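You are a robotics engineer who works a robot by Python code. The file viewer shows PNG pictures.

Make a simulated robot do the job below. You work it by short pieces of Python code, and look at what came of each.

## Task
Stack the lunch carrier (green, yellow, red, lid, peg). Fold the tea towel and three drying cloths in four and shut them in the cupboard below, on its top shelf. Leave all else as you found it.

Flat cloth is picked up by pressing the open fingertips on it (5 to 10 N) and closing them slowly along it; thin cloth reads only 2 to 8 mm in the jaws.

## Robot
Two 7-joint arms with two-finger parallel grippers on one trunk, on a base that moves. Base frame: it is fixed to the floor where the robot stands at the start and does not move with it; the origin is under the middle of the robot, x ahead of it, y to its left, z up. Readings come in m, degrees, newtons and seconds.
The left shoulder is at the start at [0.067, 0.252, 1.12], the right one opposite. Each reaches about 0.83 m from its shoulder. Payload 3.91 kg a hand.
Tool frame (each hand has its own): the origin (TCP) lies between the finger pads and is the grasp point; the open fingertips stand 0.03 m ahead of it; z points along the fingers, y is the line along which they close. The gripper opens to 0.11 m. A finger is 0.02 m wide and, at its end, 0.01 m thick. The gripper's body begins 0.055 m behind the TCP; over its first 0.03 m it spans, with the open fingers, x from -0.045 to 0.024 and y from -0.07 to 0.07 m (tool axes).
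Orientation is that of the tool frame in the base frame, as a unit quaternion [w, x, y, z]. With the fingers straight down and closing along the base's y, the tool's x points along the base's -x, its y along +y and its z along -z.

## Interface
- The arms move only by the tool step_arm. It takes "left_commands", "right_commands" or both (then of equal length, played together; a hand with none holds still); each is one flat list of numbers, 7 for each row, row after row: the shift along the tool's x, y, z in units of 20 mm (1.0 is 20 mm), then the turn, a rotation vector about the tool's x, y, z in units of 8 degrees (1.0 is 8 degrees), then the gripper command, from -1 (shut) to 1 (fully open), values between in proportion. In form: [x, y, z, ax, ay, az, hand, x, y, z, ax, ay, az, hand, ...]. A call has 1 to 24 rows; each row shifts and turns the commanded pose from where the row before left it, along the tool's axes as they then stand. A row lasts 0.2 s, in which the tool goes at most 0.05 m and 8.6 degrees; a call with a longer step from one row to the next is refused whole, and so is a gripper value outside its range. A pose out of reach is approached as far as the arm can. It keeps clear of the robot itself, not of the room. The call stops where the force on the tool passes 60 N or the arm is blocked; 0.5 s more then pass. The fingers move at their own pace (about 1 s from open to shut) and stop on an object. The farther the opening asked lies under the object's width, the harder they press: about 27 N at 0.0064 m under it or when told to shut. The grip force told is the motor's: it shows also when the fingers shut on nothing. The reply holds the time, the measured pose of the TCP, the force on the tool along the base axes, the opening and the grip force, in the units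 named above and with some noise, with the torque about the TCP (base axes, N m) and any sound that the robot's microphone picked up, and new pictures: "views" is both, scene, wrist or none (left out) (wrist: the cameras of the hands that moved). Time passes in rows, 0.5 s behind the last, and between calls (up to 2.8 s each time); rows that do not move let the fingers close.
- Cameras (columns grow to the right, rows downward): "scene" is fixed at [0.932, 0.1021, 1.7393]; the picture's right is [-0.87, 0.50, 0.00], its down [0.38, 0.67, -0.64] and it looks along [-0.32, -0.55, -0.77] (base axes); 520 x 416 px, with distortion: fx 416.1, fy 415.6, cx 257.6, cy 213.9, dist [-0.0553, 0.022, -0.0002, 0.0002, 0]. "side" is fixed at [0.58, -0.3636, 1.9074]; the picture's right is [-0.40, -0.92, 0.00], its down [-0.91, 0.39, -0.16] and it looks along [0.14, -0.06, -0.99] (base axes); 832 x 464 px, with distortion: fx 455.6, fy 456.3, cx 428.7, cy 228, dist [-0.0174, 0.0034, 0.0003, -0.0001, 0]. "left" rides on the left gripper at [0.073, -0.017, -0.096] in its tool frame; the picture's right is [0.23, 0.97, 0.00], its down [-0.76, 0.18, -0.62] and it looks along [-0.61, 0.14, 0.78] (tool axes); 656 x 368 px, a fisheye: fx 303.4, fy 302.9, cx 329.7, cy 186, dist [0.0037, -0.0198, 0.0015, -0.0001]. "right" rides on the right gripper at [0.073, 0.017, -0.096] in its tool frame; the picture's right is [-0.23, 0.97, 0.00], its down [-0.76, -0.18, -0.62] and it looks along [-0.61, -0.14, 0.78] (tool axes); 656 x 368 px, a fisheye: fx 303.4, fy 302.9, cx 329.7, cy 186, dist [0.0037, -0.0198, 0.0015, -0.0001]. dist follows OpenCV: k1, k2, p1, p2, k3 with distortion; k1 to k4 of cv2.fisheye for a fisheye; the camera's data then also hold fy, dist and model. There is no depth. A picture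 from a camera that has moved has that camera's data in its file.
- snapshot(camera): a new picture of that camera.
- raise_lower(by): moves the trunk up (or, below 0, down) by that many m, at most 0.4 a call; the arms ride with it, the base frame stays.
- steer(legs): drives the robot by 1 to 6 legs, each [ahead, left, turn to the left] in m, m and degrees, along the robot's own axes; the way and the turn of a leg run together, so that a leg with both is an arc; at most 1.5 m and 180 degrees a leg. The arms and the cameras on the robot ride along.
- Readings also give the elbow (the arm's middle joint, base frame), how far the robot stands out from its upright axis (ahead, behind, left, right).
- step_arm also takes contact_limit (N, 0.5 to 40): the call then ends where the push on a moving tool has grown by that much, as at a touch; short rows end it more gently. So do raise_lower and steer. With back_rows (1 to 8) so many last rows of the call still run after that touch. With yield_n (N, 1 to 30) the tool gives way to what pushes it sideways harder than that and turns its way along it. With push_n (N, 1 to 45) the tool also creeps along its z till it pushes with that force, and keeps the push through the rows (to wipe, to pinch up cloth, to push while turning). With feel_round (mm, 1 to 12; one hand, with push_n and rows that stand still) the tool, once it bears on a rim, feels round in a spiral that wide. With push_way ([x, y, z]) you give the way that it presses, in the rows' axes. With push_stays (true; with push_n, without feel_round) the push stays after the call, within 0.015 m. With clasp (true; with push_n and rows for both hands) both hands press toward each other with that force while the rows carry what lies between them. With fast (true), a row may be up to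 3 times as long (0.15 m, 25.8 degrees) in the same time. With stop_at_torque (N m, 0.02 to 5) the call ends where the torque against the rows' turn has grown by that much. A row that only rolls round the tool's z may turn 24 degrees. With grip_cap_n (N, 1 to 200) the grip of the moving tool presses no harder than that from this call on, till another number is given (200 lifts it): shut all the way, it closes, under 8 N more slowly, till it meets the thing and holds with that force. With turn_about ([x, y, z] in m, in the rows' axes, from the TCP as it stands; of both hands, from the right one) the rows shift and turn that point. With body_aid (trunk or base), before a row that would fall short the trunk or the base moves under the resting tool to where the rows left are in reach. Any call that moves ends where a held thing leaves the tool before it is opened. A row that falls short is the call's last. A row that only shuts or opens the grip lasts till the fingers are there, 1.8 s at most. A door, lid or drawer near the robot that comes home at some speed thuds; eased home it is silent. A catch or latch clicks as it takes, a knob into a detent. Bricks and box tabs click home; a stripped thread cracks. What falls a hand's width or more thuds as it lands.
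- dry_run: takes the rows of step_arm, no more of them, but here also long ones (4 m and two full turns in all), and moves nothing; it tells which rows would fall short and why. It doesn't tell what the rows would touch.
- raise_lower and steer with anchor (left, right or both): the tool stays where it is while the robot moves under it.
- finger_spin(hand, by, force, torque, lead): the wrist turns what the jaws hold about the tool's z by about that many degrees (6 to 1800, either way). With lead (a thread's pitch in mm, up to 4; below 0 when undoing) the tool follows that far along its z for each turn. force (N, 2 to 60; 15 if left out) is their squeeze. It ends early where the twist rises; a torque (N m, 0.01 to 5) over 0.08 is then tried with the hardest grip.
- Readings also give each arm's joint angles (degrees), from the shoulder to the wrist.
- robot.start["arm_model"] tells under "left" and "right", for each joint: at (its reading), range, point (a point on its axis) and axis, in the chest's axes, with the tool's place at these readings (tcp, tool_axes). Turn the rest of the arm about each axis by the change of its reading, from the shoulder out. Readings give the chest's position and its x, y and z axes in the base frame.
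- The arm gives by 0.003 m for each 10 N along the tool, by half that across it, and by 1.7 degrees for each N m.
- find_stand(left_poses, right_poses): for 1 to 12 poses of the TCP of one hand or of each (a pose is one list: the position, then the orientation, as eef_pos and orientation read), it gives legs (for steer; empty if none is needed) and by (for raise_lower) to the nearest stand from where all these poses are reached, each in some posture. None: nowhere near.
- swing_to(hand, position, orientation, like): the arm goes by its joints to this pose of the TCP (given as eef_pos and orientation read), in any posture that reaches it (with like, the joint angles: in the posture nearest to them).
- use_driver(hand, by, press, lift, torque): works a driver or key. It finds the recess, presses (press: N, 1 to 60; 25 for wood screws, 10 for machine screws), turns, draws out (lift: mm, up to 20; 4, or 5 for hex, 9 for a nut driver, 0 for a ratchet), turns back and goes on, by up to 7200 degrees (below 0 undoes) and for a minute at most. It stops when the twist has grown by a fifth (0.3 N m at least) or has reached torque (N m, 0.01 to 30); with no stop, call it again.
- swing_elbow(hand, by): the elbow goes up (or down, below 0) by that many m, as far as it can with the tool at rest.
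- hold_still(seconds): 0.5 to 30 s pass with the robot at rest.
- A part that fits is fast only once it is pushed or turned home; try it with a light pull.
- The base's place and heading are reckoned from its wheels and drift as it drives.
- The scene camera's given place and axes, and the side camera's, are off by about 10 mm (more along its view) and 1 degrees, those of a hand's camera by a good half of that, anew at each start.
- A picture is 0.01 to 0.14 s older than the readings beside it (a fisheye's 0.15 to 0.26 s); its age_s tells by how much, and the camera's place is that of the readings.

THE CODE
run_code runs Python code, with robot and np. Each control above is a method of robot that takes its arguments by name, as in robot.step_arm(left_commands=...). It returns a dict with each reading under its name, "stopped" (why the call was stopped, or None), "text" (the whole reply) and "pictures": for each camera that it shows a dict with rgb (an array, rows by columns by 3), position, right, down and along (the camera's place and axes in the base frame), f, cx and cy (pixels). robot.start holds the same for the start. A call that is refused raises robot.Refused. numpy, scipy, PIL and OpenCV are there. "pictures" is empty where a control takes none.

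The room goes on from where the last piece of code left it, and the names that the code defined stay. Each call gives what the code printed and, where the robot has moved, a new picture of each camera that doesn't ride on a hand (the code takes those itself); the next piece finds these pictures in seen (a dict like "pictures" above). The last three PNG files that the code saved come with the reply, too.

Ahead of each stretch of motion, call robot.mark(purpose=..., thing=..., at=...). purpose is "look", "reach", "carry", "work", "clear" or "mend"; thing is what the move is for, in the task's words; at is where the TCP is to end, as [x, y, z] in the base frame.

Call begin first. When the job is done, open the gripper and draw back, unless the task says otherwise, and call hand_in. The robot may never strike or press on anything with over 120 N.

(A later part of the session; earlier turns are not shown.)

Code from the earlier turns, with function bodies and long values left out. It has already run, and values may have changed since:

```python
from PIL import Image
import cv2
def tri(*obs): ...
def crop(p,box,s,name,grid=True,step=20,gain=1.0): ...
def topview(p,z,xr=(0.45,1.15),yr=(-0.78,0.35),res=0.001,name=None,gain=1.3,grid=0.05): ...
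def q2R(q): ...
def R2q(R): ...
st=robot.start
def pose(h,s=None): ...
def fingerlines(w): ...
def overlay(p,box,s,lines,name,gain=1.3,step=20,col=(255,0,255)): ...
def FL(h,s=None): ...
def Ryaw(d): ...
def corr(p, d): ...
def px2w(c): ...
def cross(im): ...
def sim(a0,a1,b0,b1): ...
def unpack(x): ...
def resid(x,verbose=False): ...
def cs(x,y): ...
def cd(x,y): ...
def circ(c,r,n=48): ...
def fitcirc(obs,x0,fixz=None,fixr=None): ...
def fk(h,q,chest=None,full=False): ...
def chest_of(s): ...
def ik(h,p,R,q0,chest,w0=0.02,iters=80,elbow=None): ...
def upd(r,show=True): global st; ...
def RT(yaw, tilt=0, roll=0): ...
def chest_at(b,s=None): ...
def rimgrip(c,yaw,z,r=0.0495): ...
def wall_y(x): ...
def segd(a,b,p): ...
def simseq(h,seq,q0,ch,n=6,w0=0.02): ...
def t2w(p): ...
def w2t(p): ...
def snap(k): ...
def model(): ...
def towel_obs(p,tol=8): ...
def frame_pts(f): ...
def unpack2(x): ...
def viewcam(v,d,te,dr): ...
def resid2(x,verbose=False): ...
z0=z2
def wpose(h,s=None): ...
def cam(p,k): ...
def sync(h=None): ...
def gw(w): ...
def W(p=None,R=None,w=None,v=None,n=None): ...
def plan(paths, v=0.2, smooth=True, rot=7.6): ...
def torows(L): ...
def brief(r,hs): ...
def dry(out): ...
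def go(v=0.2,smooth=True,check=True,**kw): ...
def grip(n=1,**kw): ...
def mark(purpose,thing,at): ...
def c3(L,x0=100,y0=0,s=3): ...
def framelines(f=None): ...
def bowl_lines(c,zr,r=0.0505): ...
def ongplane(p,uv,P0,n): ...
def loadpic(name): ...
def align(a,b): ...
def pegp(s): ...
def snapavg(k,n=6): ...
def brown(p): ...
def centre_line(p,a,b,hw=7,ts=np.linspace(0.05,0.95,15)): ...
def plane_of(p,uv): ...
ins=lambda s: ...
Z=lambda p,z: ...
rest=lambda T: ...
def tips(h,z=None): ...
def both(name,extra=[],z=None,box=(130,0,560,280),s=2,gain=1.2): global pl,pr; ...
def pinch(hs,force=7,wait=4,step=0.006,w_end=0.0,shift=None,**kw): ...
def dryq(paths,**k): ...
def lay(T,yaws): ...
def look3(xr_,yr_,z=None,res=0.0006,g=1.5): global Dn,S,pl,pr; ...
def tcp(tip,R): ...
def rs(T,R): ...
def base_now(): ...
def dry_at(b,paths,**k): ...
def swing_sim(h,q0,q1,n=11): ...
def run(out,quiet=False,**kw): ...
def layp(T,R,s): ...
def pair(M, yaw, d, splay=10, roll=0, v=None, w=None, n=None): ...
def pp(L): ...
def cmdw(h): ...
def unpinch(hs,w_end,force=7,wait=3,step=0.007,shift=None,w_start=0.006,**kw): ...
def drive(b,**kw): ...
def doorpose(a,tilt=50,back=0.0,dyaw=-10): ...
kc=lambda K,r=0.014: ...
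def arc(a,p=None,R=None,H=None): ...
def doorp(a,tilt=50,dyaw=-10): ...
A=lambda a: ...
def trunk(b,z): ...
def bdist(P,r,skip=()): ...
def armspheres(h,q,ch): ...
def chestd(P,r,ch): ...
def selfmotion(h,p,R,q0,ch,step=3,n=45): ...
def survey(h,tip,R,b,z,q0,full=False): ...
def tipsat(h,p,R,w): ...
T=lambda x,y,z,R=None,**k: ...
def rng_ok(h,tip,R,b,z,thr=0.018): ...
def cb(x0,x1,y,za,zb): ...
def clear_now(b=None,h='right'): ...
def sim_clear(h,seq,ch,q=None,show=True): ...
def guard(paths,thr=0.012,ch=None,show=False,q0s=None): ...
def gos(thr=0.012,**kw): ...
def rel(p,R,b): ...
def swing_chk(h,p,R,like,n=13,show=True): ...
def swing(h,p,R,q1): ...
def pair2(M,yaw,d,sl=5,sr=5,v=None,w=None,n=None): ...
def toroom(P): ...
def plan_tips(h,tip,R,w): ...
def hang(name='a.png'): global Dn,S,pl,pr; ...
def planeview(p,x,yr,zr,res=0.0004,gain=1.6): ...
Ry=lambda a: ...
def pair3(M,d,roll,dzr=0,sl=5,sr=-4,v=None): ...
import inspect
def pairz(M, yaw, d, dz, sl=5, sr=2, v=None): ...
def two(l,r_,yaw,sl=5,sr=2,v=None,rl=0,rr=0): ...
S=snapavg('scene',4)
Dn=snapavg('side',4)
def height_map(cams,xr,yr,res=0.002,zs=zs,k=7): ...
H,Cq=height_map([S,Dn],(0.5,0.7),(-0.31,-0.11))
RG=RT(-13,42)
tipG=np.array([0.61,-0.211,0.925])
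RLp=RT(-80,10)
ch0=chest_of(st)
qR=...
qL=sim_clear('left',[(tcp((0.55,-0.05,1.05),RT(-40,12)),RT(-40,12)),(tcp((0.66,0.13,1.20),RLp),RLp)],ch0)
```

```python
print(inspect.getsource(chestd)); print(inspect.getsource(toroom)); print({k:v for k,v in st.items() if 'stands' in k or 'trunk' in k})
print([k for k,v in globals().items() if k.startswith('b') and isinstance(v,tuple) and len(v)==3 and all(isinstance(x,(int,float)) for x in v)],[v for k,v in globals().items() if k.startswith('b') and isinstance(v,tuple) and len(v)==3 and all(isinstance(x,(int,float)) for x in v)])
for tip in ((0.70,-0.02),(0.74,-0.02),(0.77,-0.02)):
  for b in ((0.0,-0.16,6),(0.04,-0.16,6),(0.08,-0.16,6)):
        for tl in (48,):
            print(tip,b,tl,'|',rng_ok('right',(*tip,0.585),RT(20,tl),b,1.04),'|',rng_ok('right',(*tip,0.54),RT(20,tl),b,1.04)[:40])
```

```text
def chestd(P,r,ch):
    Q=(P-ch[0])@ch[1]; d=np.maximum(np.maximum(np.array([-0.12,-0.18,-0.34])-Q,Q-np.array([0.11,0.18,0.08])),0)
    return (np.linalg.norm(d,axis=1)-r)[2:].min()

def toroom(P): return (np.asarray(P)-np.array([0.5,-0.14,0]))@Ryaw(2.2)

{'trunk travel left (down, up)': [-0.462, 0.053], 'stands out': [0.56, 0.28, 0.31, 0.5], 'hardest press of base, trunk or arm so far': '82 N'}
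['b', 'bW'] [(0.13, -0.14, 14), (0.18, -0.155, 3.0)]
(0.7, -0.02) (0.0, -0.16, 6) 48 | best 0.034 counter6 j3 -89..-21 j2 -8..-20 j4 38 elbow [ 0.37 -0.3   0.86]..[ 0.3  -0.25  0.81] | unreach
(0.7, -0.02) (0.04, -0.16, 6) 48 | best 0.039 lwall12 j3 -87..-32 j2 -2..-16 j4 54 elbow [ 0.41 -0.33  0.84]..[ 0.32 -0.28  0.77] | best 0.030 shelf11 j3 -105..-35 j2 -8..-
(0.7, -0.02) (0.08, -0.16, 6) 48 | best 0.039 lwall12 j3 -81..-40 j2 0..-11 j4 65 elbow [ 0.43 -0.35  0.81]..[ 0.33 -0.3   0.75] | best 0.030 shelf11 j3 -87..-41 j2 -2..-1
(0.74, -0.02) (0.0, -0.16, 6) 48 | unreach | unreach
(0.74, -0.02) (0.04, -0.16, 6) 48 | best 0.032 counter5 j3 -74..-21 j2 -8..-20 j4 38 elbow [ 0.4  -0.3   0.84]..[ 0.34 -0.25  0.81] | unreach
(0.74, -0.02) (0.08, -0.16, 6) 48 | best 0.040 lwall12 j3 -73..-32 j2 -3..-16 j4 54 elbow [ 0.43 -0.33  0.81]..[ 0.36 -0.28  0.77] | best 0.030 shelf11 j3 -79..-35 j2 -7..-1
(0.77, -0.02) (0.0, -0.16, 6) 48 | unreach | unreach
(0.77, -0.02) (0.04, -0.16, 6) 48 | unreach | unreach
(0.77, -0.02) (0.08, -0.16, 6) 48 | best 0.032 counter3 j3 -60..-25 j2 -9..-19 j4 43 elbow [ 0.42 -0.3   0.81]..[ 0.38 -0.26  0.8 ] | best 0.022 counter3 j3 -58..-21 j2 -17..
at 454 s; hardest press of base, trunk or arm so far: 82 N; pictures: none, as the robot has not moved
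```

```python
bB=(-0.05,-0.165,6.5); bI=(0.105,-0.16,6.5); zL=1.045
RS=RT(16,45)
q=sim_clear('right',[(tcp((0.365,-0.09,1.03),RS),RS),(tcp((0.365,-0.09,0.79),RS),RS)],trunk(bB,1.2087),qR)
for z in (1.12,zL): q=sim_clear('right',[(tcp((0.365,-0.09,0.79-(1.21-z)),RS),RS)],trunk(bB,z),q)
print(rng_ok('right',(0.365,-0.09,0.62),RS,bB,zL)); 
RI=RT(20,48)
print(rng_ok('right',(0.625,-0.027,0.595),RI,bB,zL)); print(rng_ok('right',(0.78,-0.022,0.595),RI,bI,zL)); print(rng_ok('right',(0.78,-0.022,0.542),RI,bI,zL))
def park_chk(tip,R):
    q=sim_clear('left',[(tcp((0.55,-0.05,1.05),RT(-40,12)),RT(-40,12)),(tcp(tip,R),R)],ch0,show=False); b0=base_now()
    p,Rr=fk('left',q,trunk(bB,1.2087)); print(tip,'q',q.round())
    for z in (1.12,zL):
        q=sim_clear('left',[(p-[0,0,1.21-z],Rr)],trunk(bB,z),q,show=False)
    for b in (bB,bI):
        P_,r_=armspheres('left',q,trunk(b,zL)); print('   q',q.round(),'tip',(fk('left',q,trunk(b,zL))[0]-[0,0,.03]).round(3),'shoulder',P_[0].round(3),'elbow',P_[4].round(3),'%.3f %s'%bdist(P_[1:],r_[1:]),'sh %.3f'%bdist(P_[:1],np.array([0.12]))[0])
park_chk((0.62,0.16,1.13),RT(-80,10)); park_chk((0.56,0.16,1.13),RT(-80,10)); park_chk((0.62,0.12,1.13),RT(-75,35)); park_chk((0.58,0.10,1.15),RT(-70,45))
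```

```text
[ 0.345 -0.096  1.051] min 0.230 frame3 end 0.233 counter13 chest 0.056 [111  11 -95 127  46 -98 105] err 0.000
    [ 0.345 -0.096  0.811] min 0.097 door12 end 0.097 door12 chest 0.055 [  89    7 -120  108   15  -83  115] err 0.000
    [ 0.345 -0.096  0.721] min 0.090 counter3 end 0.090 counter3 chest 0.056 [  96    7 -118  111   13  -88  114] err 0.000
    [ 0.345 -0.096  0.646] min 0.072 counter3 end 0.072 counter3 chest 0.056 [  99    8 -117  113   11  -90  113] err 0.000
best 0.078 door12 j3 -139..-52 j2 -10..0 j4 111 elbow [ 0.37 -0.29  0.99]..[ 0.06 -0.39  0.7 ]
best 0.043 lwall12 j3 -118..-28 j2 -5..-16 j4 51 elbow [ 0.35 -0.31  0.91]..[ 0.23 -0.27  0.78]
best 0.033 counter3 j3 -56..-28 j2 -6..-16 j4 51 elbow [ 0.43 -0.31  0.8 ]..[ 0.39 -0.27  0.78]
best 0.026 counter3 j3 -57..-26 j2 -12..-19 j4 34 elbow [ 0.43 -0.28  0.81]..[ 0.4  -0.26  0.8 ]
(0.62, 0.16, 1.13) q [ 116.   58.  -75.  105.  106. -101.  -33.]
   q [ 127.   62.  -68.  113.  107. -103.  -28.] tip [0.368 0.173 0.956] shoulder [-0.001  0.094  1.034] elbow [0.149 0.392 1.054] 0.124 door0 sh 0.059
   q [ 127.   62.  -68.  113.  107. -103.  -28.] tip [0.523 0.178 0.956] shoulder [0.154 0.099 1.034] elbow [0.304 0.397 1.054] 0.120 counter12 sh 0.046
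(0.56, 0.16, 1.13) q [ 117.   66.  -73.  118.  110. -101.  -27.]
   q [ 127.   69.  -65.  125.  112. -103.  -23.] tip [0.309 0.169 0.957] shoulder [-0.001  0.094  1.034] elbow [0.109 0.409 1.053] 0.128 door0 sh 0.059
   q [ 127.   69.  -65.  125.  112. -103.  -23.] tip [0.464 0.174 0.957] shoulder [0.154 0.099 1.034] elbow [0.264 0.414 1.053] 0.121 counter12 sh 0.046
(0.62, 0.12, 1.13) q [106.  67. -68. 111. 115. -79. -33.]
   q [116.  71. -61. 118. 116. -80. -29.] tip [0.366 0.144 0.951] shoulder [-0.001  0.094  1.034] elbow [0.098 0.414 1.029] 0.123 door0 sh 0.059
   q [116.  71. -61. 118. 116. -80. -29.] tip [0.521 0.149 0.951] shoulder [0.154 0.099 1.034] elbow [0.253 0.419 1.029] 0.085 counter11 sh 0.046
(0.58, 0.1, 1.15) q [104.  76. -65. 123. 120. -67. -27.]
   q [112.  81. -57. 129. 121. -67. -25.] tip [0.325 0.125 0.968] shoulder [-0.001  0.094  1.034] elbow [0.041 0.426 1.034] 0.129 door0 sh 0.059
   q [112.  81. -57. 129. 121. -67. -25.] tip [0.48  0.13  0.968] shoulder [0.154 0.099 1.034] elbow [0.196 0.431 1.034] 0.093 counter11 sh 0.046
at 454 s; hardest press of base, trunk or arm so far: 82 N; pictures: none, as the robot has not moved
```

```python
RLq=RT(-16,8)
mark('work','green drying cloth',tcp((0.54,-0.178,0.918),RLq))
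r=gos(left=[T(0.536,-0.182,0.975,RLq,w=0.052),T(0.541,-0.178,0.921,RLq,v=0.07)],v=0.12,thr=0.0)
r=run(plan({'left':[W(n=6)]},smooth=False),push_n=10)
RLp=RT(-75,28)
Lp=[T(0.535,-0.17,0.97,RLq,v=0.1),T(0.55,-0.03,1.07,RT(-42,16)),T(0.62,0.13,1.17,RLp,w=0.04)]
Rp_=[T(0.645,-0.296,1.02,RT(160,11)),T(0.65,-0.29,1.06,RT(105,5)),T(0.625,-0.265,1.06,RT(35,17),w=0.072)]
Lp.append(W()); Rp_.append(T(0.60,-0.213,0.985,RG))
guard(dict(left=Lp,right=Rp_),0.012,show=True); print(dryq(dict(left=Lp,right=Rp_)))
mark('reach','green drying cloth',tcp(tipG,RG))
r=gos(left=Lp,right=Rp_,v=0.22)
look3((0.46,0.76),(-0.38,-0.04),res=0.0005)
Image.fromarray(crop(S,(250,230,380,366),7,None,gain=1.7,step=10)).save('c.png')
```

```text
clearance 0.085 left1counter14
left pos [ 0.5347 -0.1765  0.9503] z [ 0.13 -0.04 -0.99] y [ 0.28  0.96 -0.  ] w 0.0515 gf 0.0 F [0.3, -0.2, 0.6] T [0.01, 0.04, 0.0] q [104   8 -98 113  74 -83  87] elbow [0.542, 0.1431, 1.176]
  > left joints allow a turn about the tool's z of: [260.0, -100.0]
  > hardest press of base, trunk or arm so far: 82 N
  > stops so far: 2
left pos [ 0.536  -0.1772  0.9424] z [ 0.13 -0.03 -0.99] y [0.28 0.96 0.  ] w 0.0514 gf 0.1 F [-0.7, -1.6, 10.2] T [0.24, -0.01, 0.04] q [104   8 -99 112  74 -82  86] elbow [0.5411, 0.1408, 1.1708]
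  > left_mean force: [-0.14, -0.68, 5.53]
  > right_mean force: [0.19, 0.0, 0.69]
  > left joints allow a turn about the tool's z of: [260.0, -100.0]
  > hardest press of base, trunk or arm so far: 82 N
  > stops so far: 2
   left 0 [ 0.531 -0.169  1.   ] min 0.105 counter14 [109   9 -93 114  81 -87  87] elbow [0.54 0.14 1.2 ] err 0.000
   left 1 [ 0.544 -0.024  1.099] min 0.154 counter13 [116  41 -82 131  91 -84  46] elbow [0.47 0.31 1.25] err 0.000
   left 2 [0.616 0.144 1.196] min 0.247 door0 [115  63 -69 106 115 -90 -29] elbow [0.37 0.4  1.23] err 0.000
   left 3 [0.616 0.144 1.196] min 0.247 door0 [115  63 -69 106 115 -90 -29] elbow [0.37 0.4  1.23] err 0.000
   right 0 [ 0.65  -0.298  1.049] min 0.056 peg12 [107  40 -82 101 101 -98 -94] elbow [ 0.53 -0.57  1.2 ] err 0.000
   right 1 [ 0.651 -0.293  1.09 ] min 0.052 peg12 [114  42 -84 107  99 -94 -36] elbow [ 0.52 -0.58  1.23] err 0.000
   right 2 [ 0.618 -0.27   1.089] min 0.067 frame4 [115  46 -85 124  87 -84  48] elbow [ 0.5  -0.6   1.24] err 0.000
   right 3 [ 0.58  -0.208  1.007] min 0.072 carrier4 [ 103   21  -97  133   45 -113  123] elbow [ 0.56 -0.47  1.17] err 0.000
every row is in reach
clearance 0.052 right1peg12
left pos [0.6146 0.1449 1.1964] z [ 0.12 -0.46 -0.88] y [ 0.97  0.26 -0.  ] w 0.0395 gf 0.0 F [-0.2, -0.5, -0.2] T [0.04, -0.03, 0.06] q [115  65 -70 107 116 -89 -30] elbow [0.359, 0.4031, 1.234]
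right pos [ 0.5816 -0.2087  1.0087] z [ 0.65 -0.16 -0.74] y [ 0.23  0.97 -0.  ] w 0.0725 gf 0.0 F [-1.3, -1.9, -3.0] T [0.13, -0.38, 0.2] q [ 112   17 -104  132   52 -106  130] elbow [0.571, -0.4499, 1.2192]
  > left joints allow a turn about the tool's z of: [140.0, -210.0]
  > right joints allow a turn about the tool's z of: [50.0, -290.0]
  > hardest press of base, trunk or arm so far: 82 N
  > stops so far: 2
at 466 s; hardest press of base, trunk or arm so far: 82 N; pictures: scene, side, a.png, b.png, c.png
```

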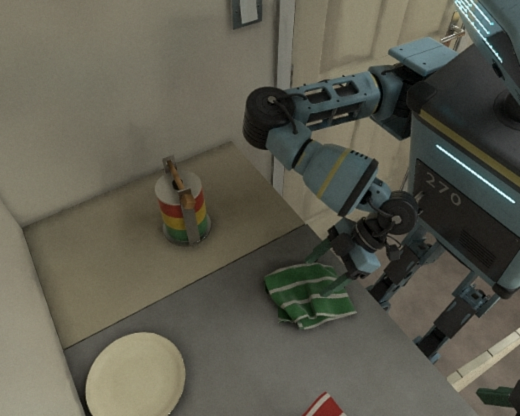

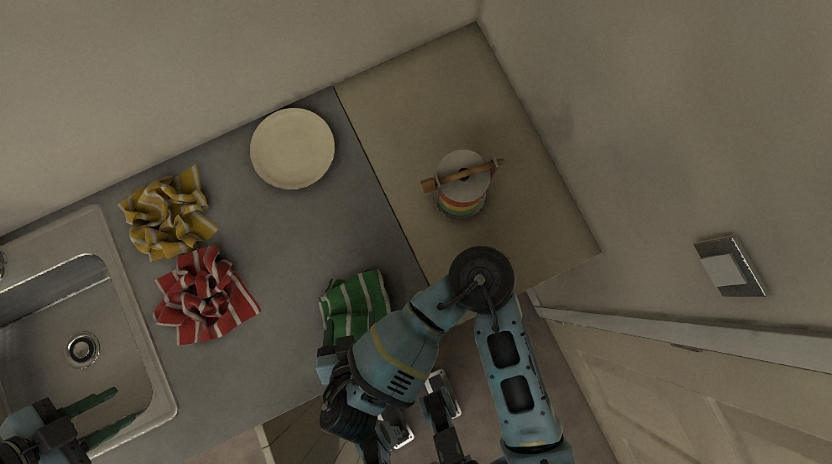

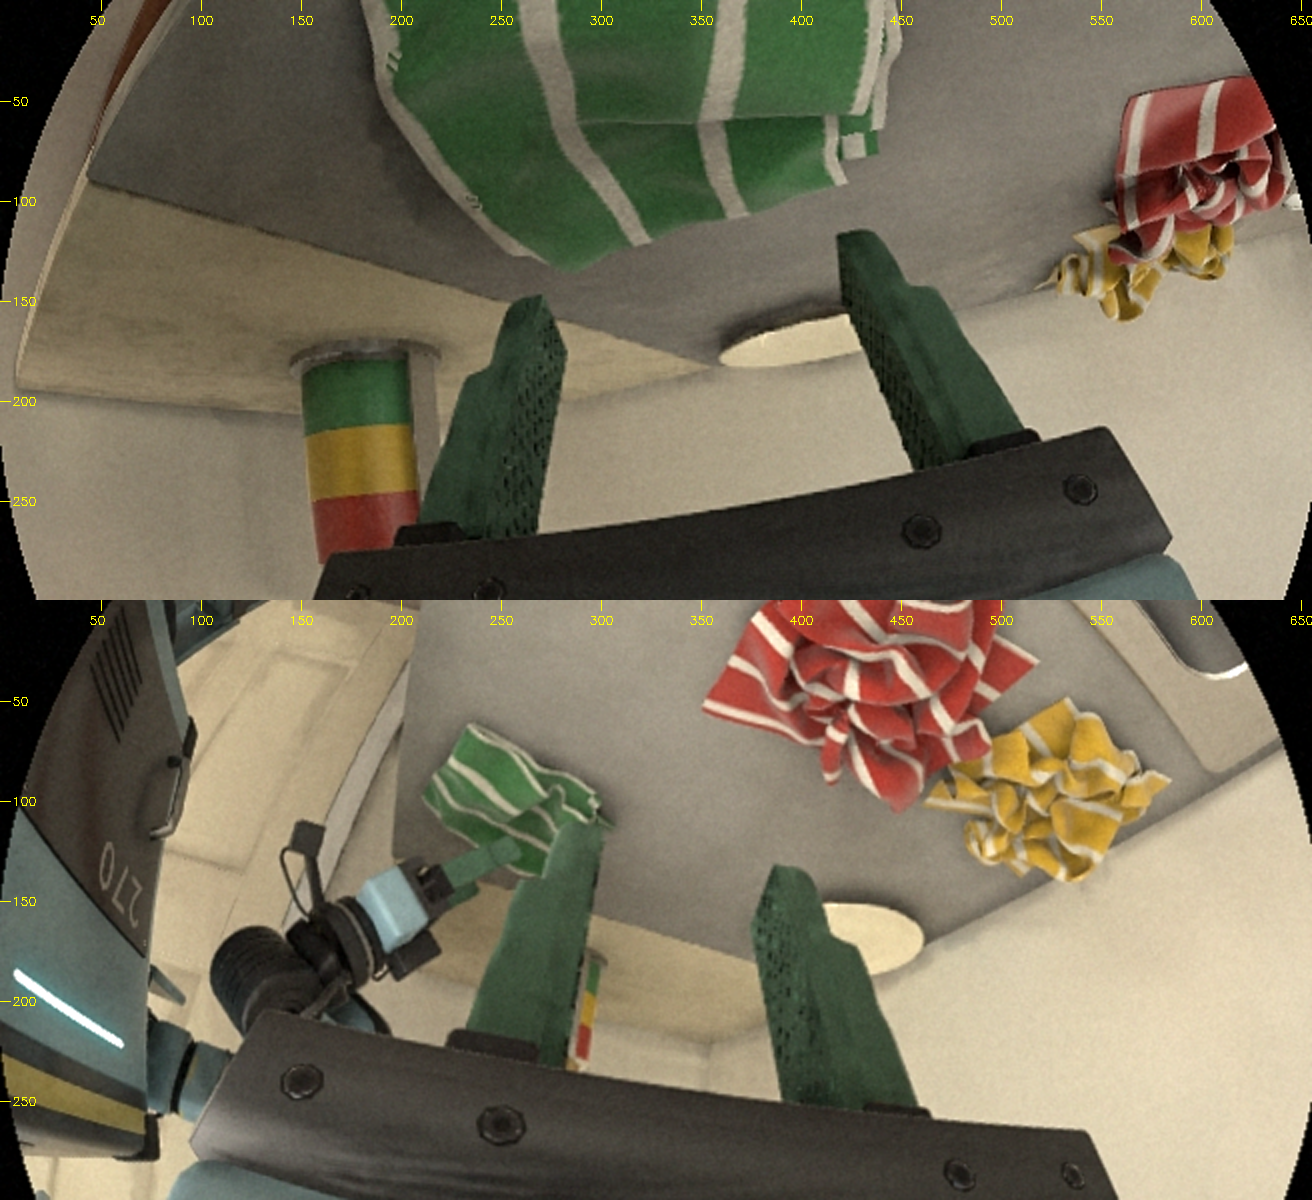

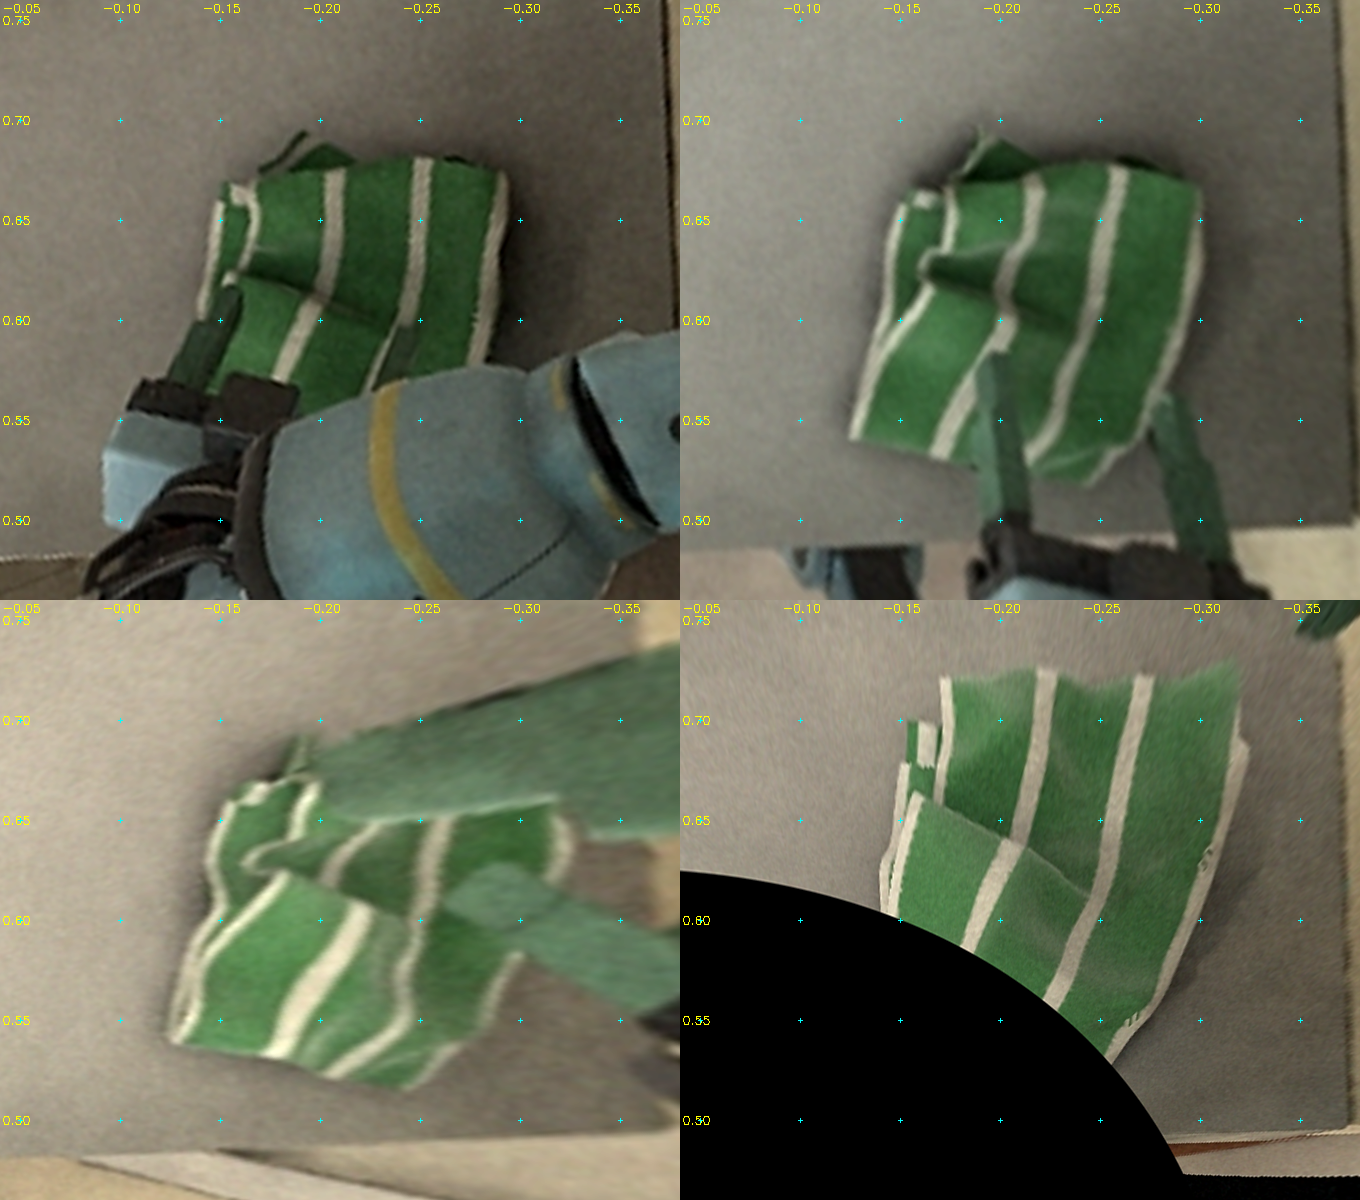

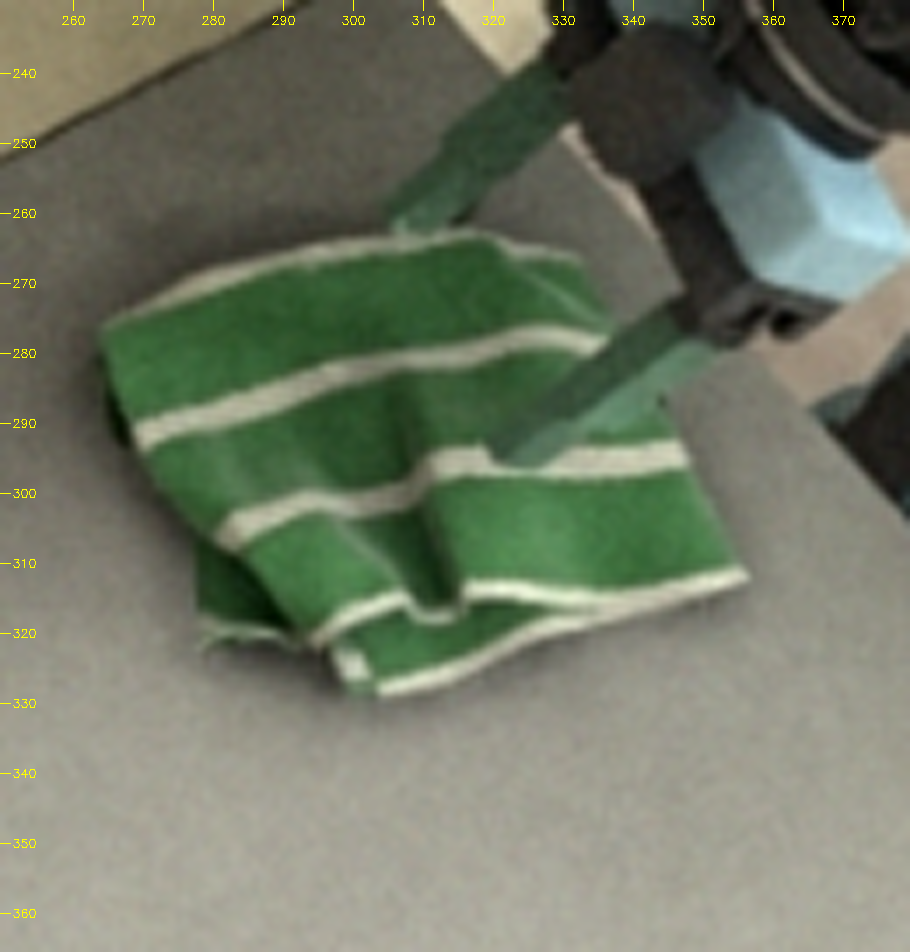

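```python
tipG=np.array([0.607,-0.213,0.926]); PWG=list(RG.T@np.array([0,0,-1.]))
r=gos(right=[T(0.594,-0.21,0.95,RG),T(*tipG,RG,v=0.05)],v=0.1,thr=0.0)
r=pinch(['right'],7,step=0.008,push_way=PWG)
mark('carry','green drying cloth',tcp((0.78,-0.022,0.545),RI))
r=gos(right=[T(0.605,-0.212,0.96,RG,v=0.08),T(0.59,-0.19,1.025,RT(-5,44),v=0.12)],thr=0.0)
S=snapavg('scene',2); pr=snap('right'); pl=snap('left')
Image.fromarray(np.hstack([crop(S,(260,230,400,366),5,None,gain=1.7,step=10),crop(pr,(180,0,520,227),3,None,gain=1.5,step=50)[:680],crop(pl,(190,30,326,166),5,None,gain=1.2)])).save('a.png')
```

```text
clearance 0.038 right1counter12
right pos [ 0.5885 -0.2096  0.9492] z [ 0.65 -0.16 -0.74] y [ 0.23  0.97 -0.  ] w 0.0725 gf 0.0 F [-1.4, -2.1, -2.8] T [0.16, -0.37, 0.22] q [ 110   15 -114  128   45 -100  134] elbow [0.572, -0.4399, 1.2]
  > right joints allow a turn about the tool's z of: [60.0, -170.0]
  > hardest press of base, trunk or arm so far: 82 N
  > stops so far: 2
right pos [ 0.588  -0.2092  0.9449] z [ 0.66 -0.16 -0.74] y [ 0.23  0.97 -0.  ] w 0.0113 gf 25.7 F [-1.2, -3.5, 7.1] T [0.04, -0.5, 0.17] q [ 109   15 -114  127   44 -100  134] elbow [0.5719, -0.4389, 1.1941]
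  > left_mean force: [-0.13, -0.85, -0.24]
  > right_mean force: [-1.5, -2.3, 6.39]
  > right joints allow a turn about the tool's z of: [60.0, -170.0]
  > hardest press of base, trunk or arm so far: 82 N
  > stops so far: 2
clearance 0.054 right0counter12
right pos [ 0.5705 -0.1881  1.047 ] z [ 0.69 -0.06 -0.73] y [ 0.08  1.   -0.  ] w 0.0099 gf 22.1 F [-1.5, -1.6, -3.2] T [0.13, -0.4, 0.15] q [ 123   15 -105  134   58 -100  128] elbow [0.5651, -0.4361, 1.2781]
  > right joints allow a turn about the tool's z of: [50.0, -270.0]
  > hardest press of base, trunk or arm so far: 82 N
  > stops so far: 2
at 474 s; hardest press of base, trunk or arm so far: 82 N; pictures: scene, side
```

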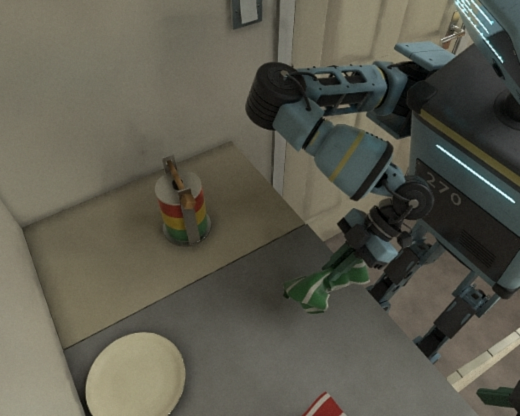

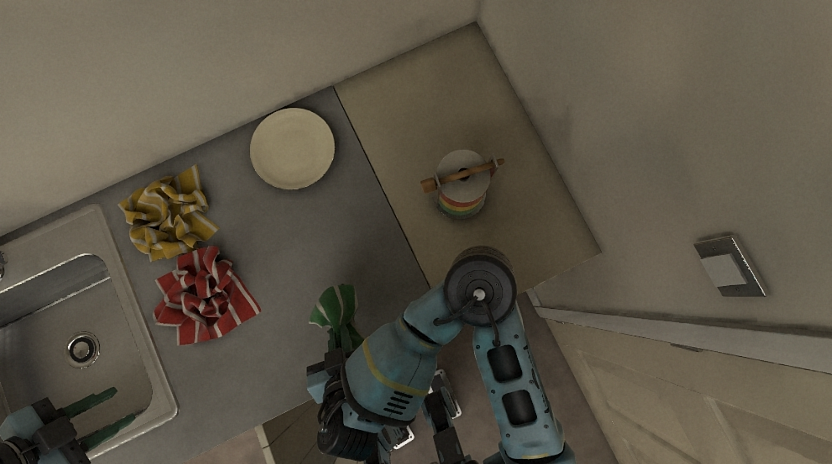

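View /a.png

```text
The path /a.png does not exist. Please provide a valid path.
```

```python
S=snapavg('scene',4); pr=snapavg('right',2); pl=snapavg('left',3)
Image.fromarray(np.hstack([crop(S,(265,225,395,335),6,None,gain=1.7,step=10),crop(pl,(200,50,330,160),6,None,gain=1.2)])).save('b.png')
Image.fromarray(crop(pr,(150,0,550,260),3,None,gain=1.5,step=50)).save('c.png')
```

```text
at 475 s; hardest press of base, trunk or arm so far: 82 N; pictures: b.png, c.png
```

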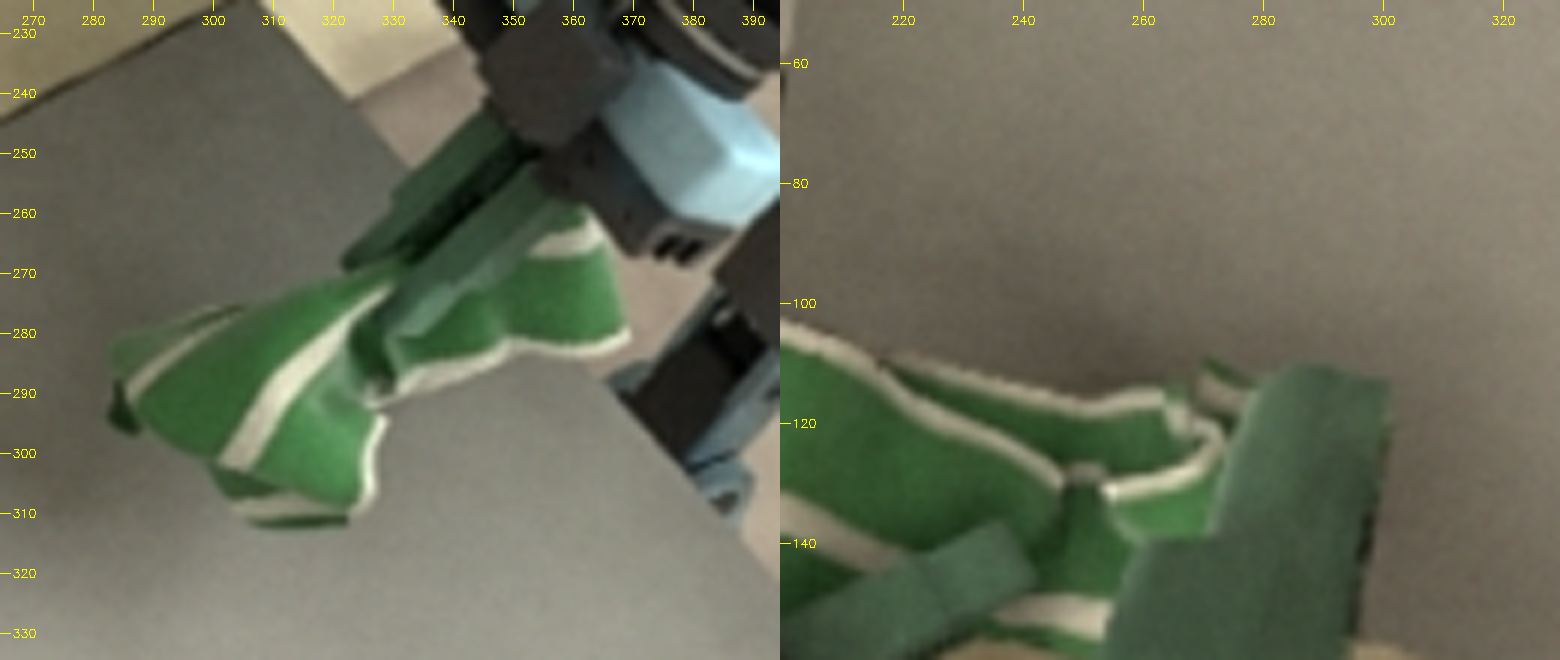

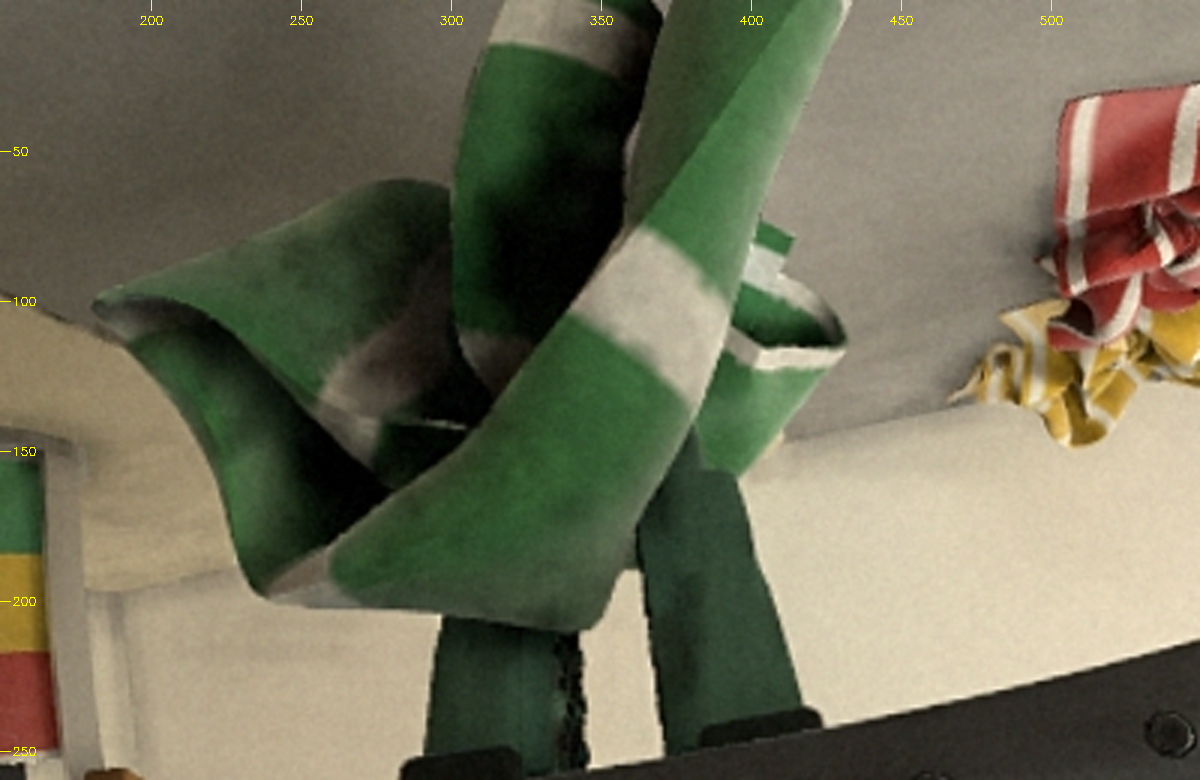

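```python
r=drive(bB)
for h in ('left','right'):
    p,R=wpose(h); print(h,(p+0.03*R[:,2]).round(3),clear_now(h=h))
path=[T(0.36,-0.13,0.99,RT(8,45)),T(0.365,-0.09,0.79,RS)]
guard({'right':path},0.012,show=True); print(dryq({'right':path}))
r=gos(right=path,v=0.18)
```

```text
stopped None base [-0.0484 -0.164   6.9303]
  > hardest press of base, trunk or arm so far: 82 N
  > stops so far: 2
left [0.366 0.149 1.17 ] ((np.float64(0.2631662760396194), 'door0'), array([0.094, 0.398, 1.235]))
right [ 0.357 -0.173  1.025] ((np.float64(0.24362822816431404), 'counter13'), array([ 0.346, -0.428,  1.278]))
   right 0 [ 0.339 -0.133  1.011] min 0.214 counter14 [ 119   11 -111  132   47  -93  124] elbow [ 0.35 -0.4   1.26] err 0.000
   right 1 [ 0.345 -0.096  0.811] min 0.097 door13 [  98    1 -131  109   21  -79  127] elbow [ 0.34 -0.35  1.13] err 0.000
every row is in reach
clearance 0.097 right1door13
right pos [ 0.3439 -0.095   0.8115] z [ 0.68  0.2  -0.71] y [-0.28  0.96  0.  ] w 0.0099 gf 22.4 F [-1.8, -1.2, -3.0] T [0.18, -0.43, 0.06] q [  96    2 -128  108   20  -80  124] elbow [0.338, -0.3541, 1.1139]
  > right joints allow a turn about the tool's z of: [130.0, -320.0]
  > hardest press of base, trunk or arm so far: 82 N
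  > stops so far: 2
at 480 s; hardest press of base, trunk or arm so far: 82 N; pictures: scene, side
```

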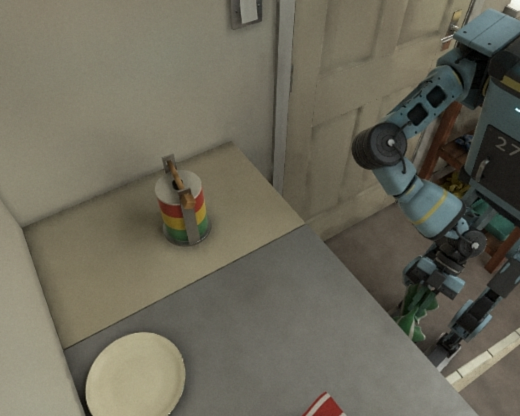

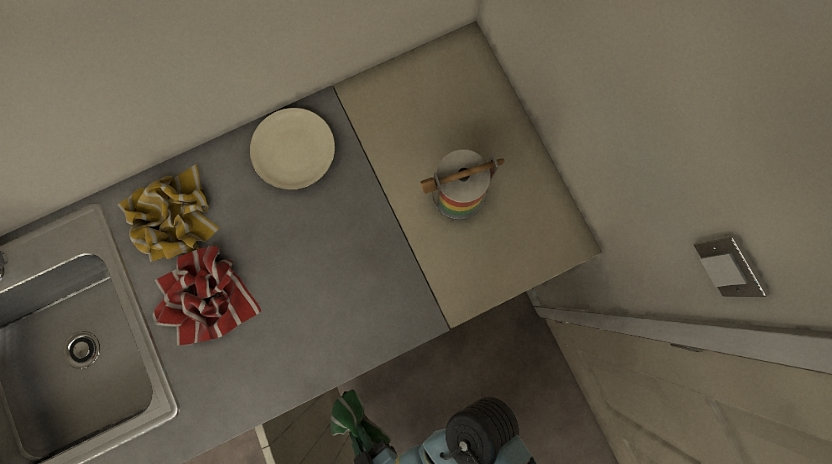

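```python
r=robot.raise_lower(by=float(zL-chest_of(st)[0][2])); upd(r,False); sync(); brief(r,['left','right']); print(r['stopped'],chest_of(st)[0])
for h in ('left','right'): print(h,clear_now(h=h),clear_now(b=bI,h=h))
pl=snapavg('left',2); pr=snapavg('right',2); Dn=snap('side')
Image.fromarray(np.vstack([crop(pl,(0,0,656,368),2,None,gain=1.2,step=50),crop(pr,(0,0,656,300),2,None,gain=1.4,step=50)])).save('a.png')
Image.fromarray(np.hstack([topview(p_,z0+0.004,(0.44,0.9),(-0.4,0.25),0.0009,None,gain=1.5) for p_ in (Dn,pl)])).save('b.png')
```

```text
left pos [0.3617 0.1627 1.0307] z [ 0.15 -0.45 -0.88] y [ 0.95  0.32 -0.  ] w 0.0395 gf 0.1 F [0.3, -0.8, -0.1] T [0.1, 0.04, 0.04] q [ 102   58  -30  114  109 -105  -19] elbow [0.151, 0.3978, 0.9881]
right pos [ 0.3442 -0.0956  0.6447] z [ 0.68  0.2  -0.71] y [-0.28  0.96 -0.  ] w 0.0099 gf 21.5 F [-2.0, -1.3, -3.2] T [0.18, -0.44, 0.06] q [ 55  13 -75 113 -18 -88  66] elbow [0.189, -0.4291, 0.7271]
  > hardest press of base, trunk or arm so far: 82 N
  > stops so far: 2
None [ 0.0134 -0.1494  1.0454]
left ((np.float64(0.08784417622851479), 'door0'), array([0.153, 0.391, 0.988])) ((np.float64(0.0762539999999998), 'door0'), array([0.311, 0.394, 0.988]))
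right ((np.float64(0.0957360856576053), 'door13'), array([ 0.189, -0.435,  0.727])) ((np.float64(0.08501597774124026), 'counter10'), array([ 0.341, -0.432,  0.727]))
at 484 s; hardest press of base, trunk or arm so far: 82 N; pictures: scene, side, a.png, b.png
```

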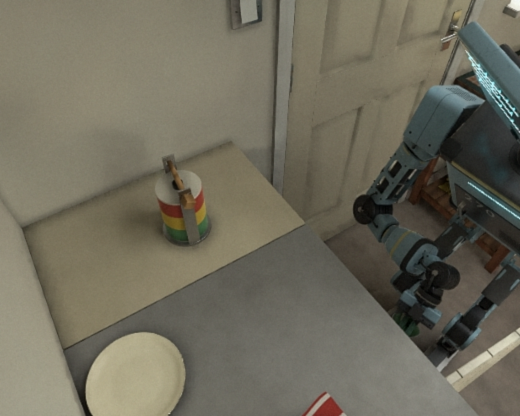

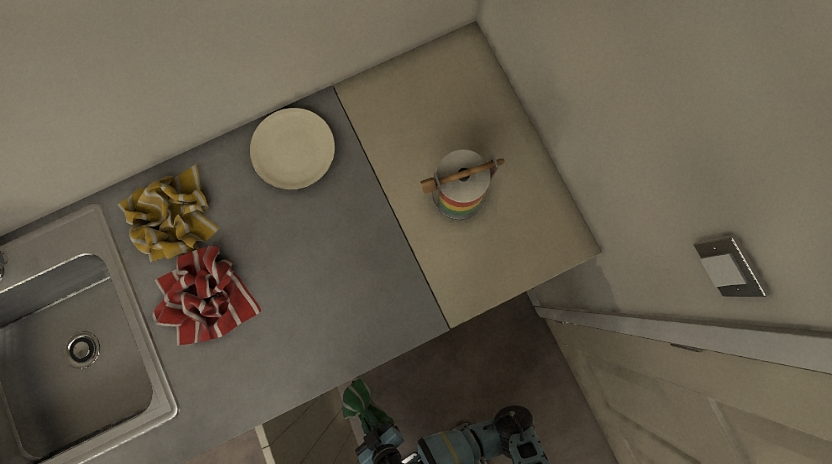

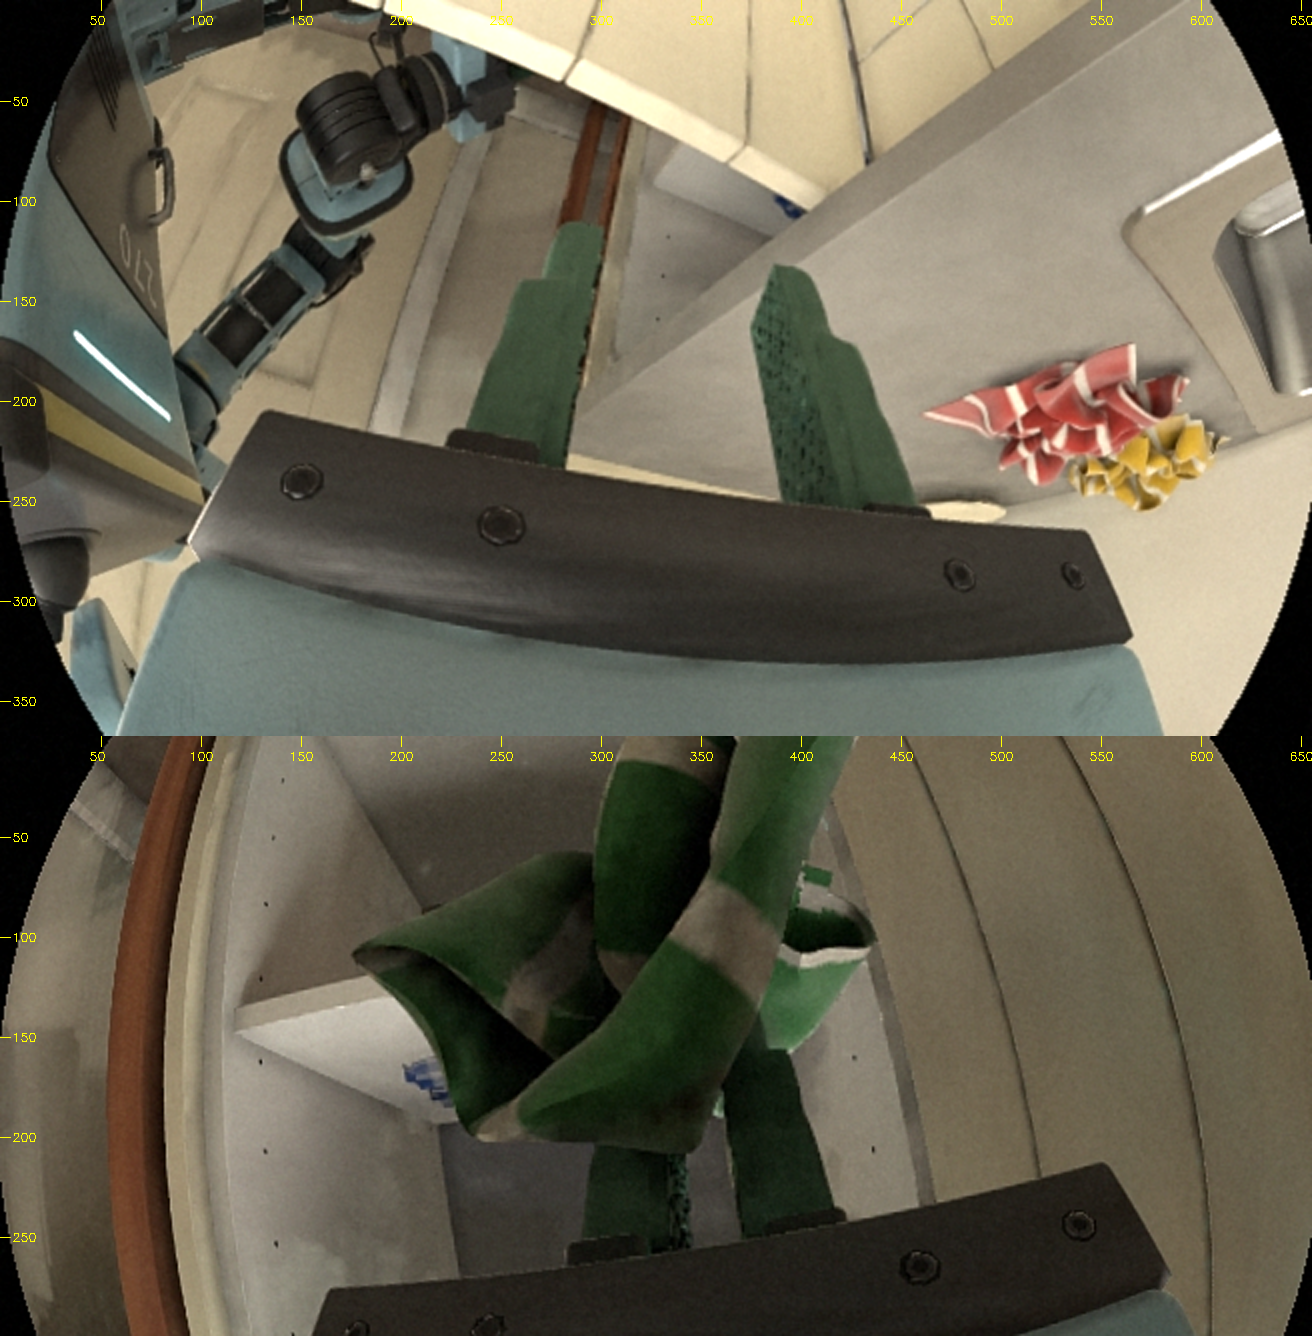

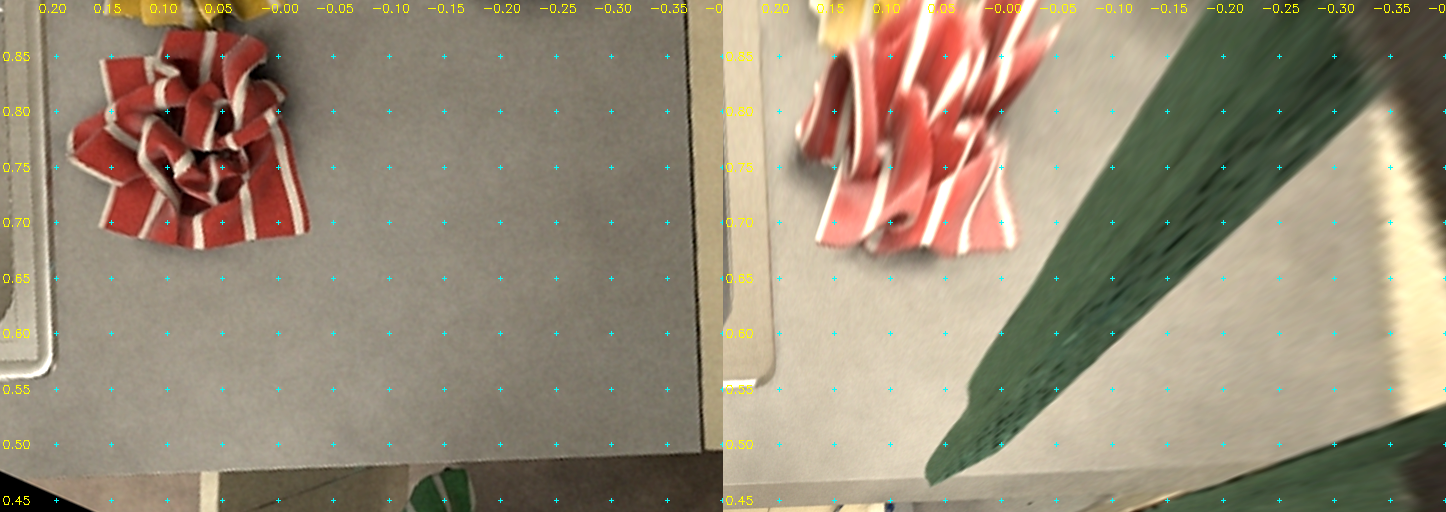

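```python
RI=RT(19,47)
path=[T(0.47,-0.06,0.612,RS),T(0.625,-0.032,0.608,RI)]
guard({'right':path},0.012,show=True); print(dryq({'right':path}))
r=gos(right=path,v=0.13)
print(clear_now(),clear_now(b=bI),clear_now(b=(0.06,-0.162,6.7)))
pr=snapavg('right',2); pl=snapavg('left',2)
Image.fromarray(np.vstack([crop(pr,(0,0,656,300),2,None,gain=1.4,step=50),crop(pl,(150,0,478,150),4,None,gain=1.2,step=50)])).save('a.png')
```

```text
right 0 [ 0.45  -0.066  0.633] min 0.071 door13 [ 63   9 -69  95  -9 -76  63] elbow [ 0.24 -0.4   0.75] err 0.000
   right 1 [ 0.604 -0.039  0.628] min 0.046 lwall13 [ 79  -2 -64  59   3 -51  54] elbow [ 0.3  -0.33  0.81] err 0.000
every row is in reach
clearance 0.046 right1lwall13
right pos [ 0.6044 -0.0399  0.6272] z [ 0.69  0.24 -0.68] y [-0.33  0.95  0.01] w 0.0099 gf 21.9 F [-2.1, -1.2, -3.2] T [0.2, -0.47, 0.04] q [ 78  -3 -62  58   2 -51  53] elbow [0.295, -0.326, 0.8069]
  > right joints allow a turn about the tool's z of: [100.0, -280.0]
  > hardest press of base, trunk or arm so far: 82 N
  > stops so far: 2
((np.float64(0.04584762834599676), 'counter8'), array([ 0.296, -0.332,  0.808])) ((np.float64(0.008850777805884655), 'counter4'), array([ 0.448, -0.331,  0.808])) ((np.float64(0.022679137755226175), 'counter7'), array([ 0.404, -0.332,  0.808]))
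at 487 s; hardest press of base, trunk or arm so far: 82 N; pictures: scene, side, a.png
```

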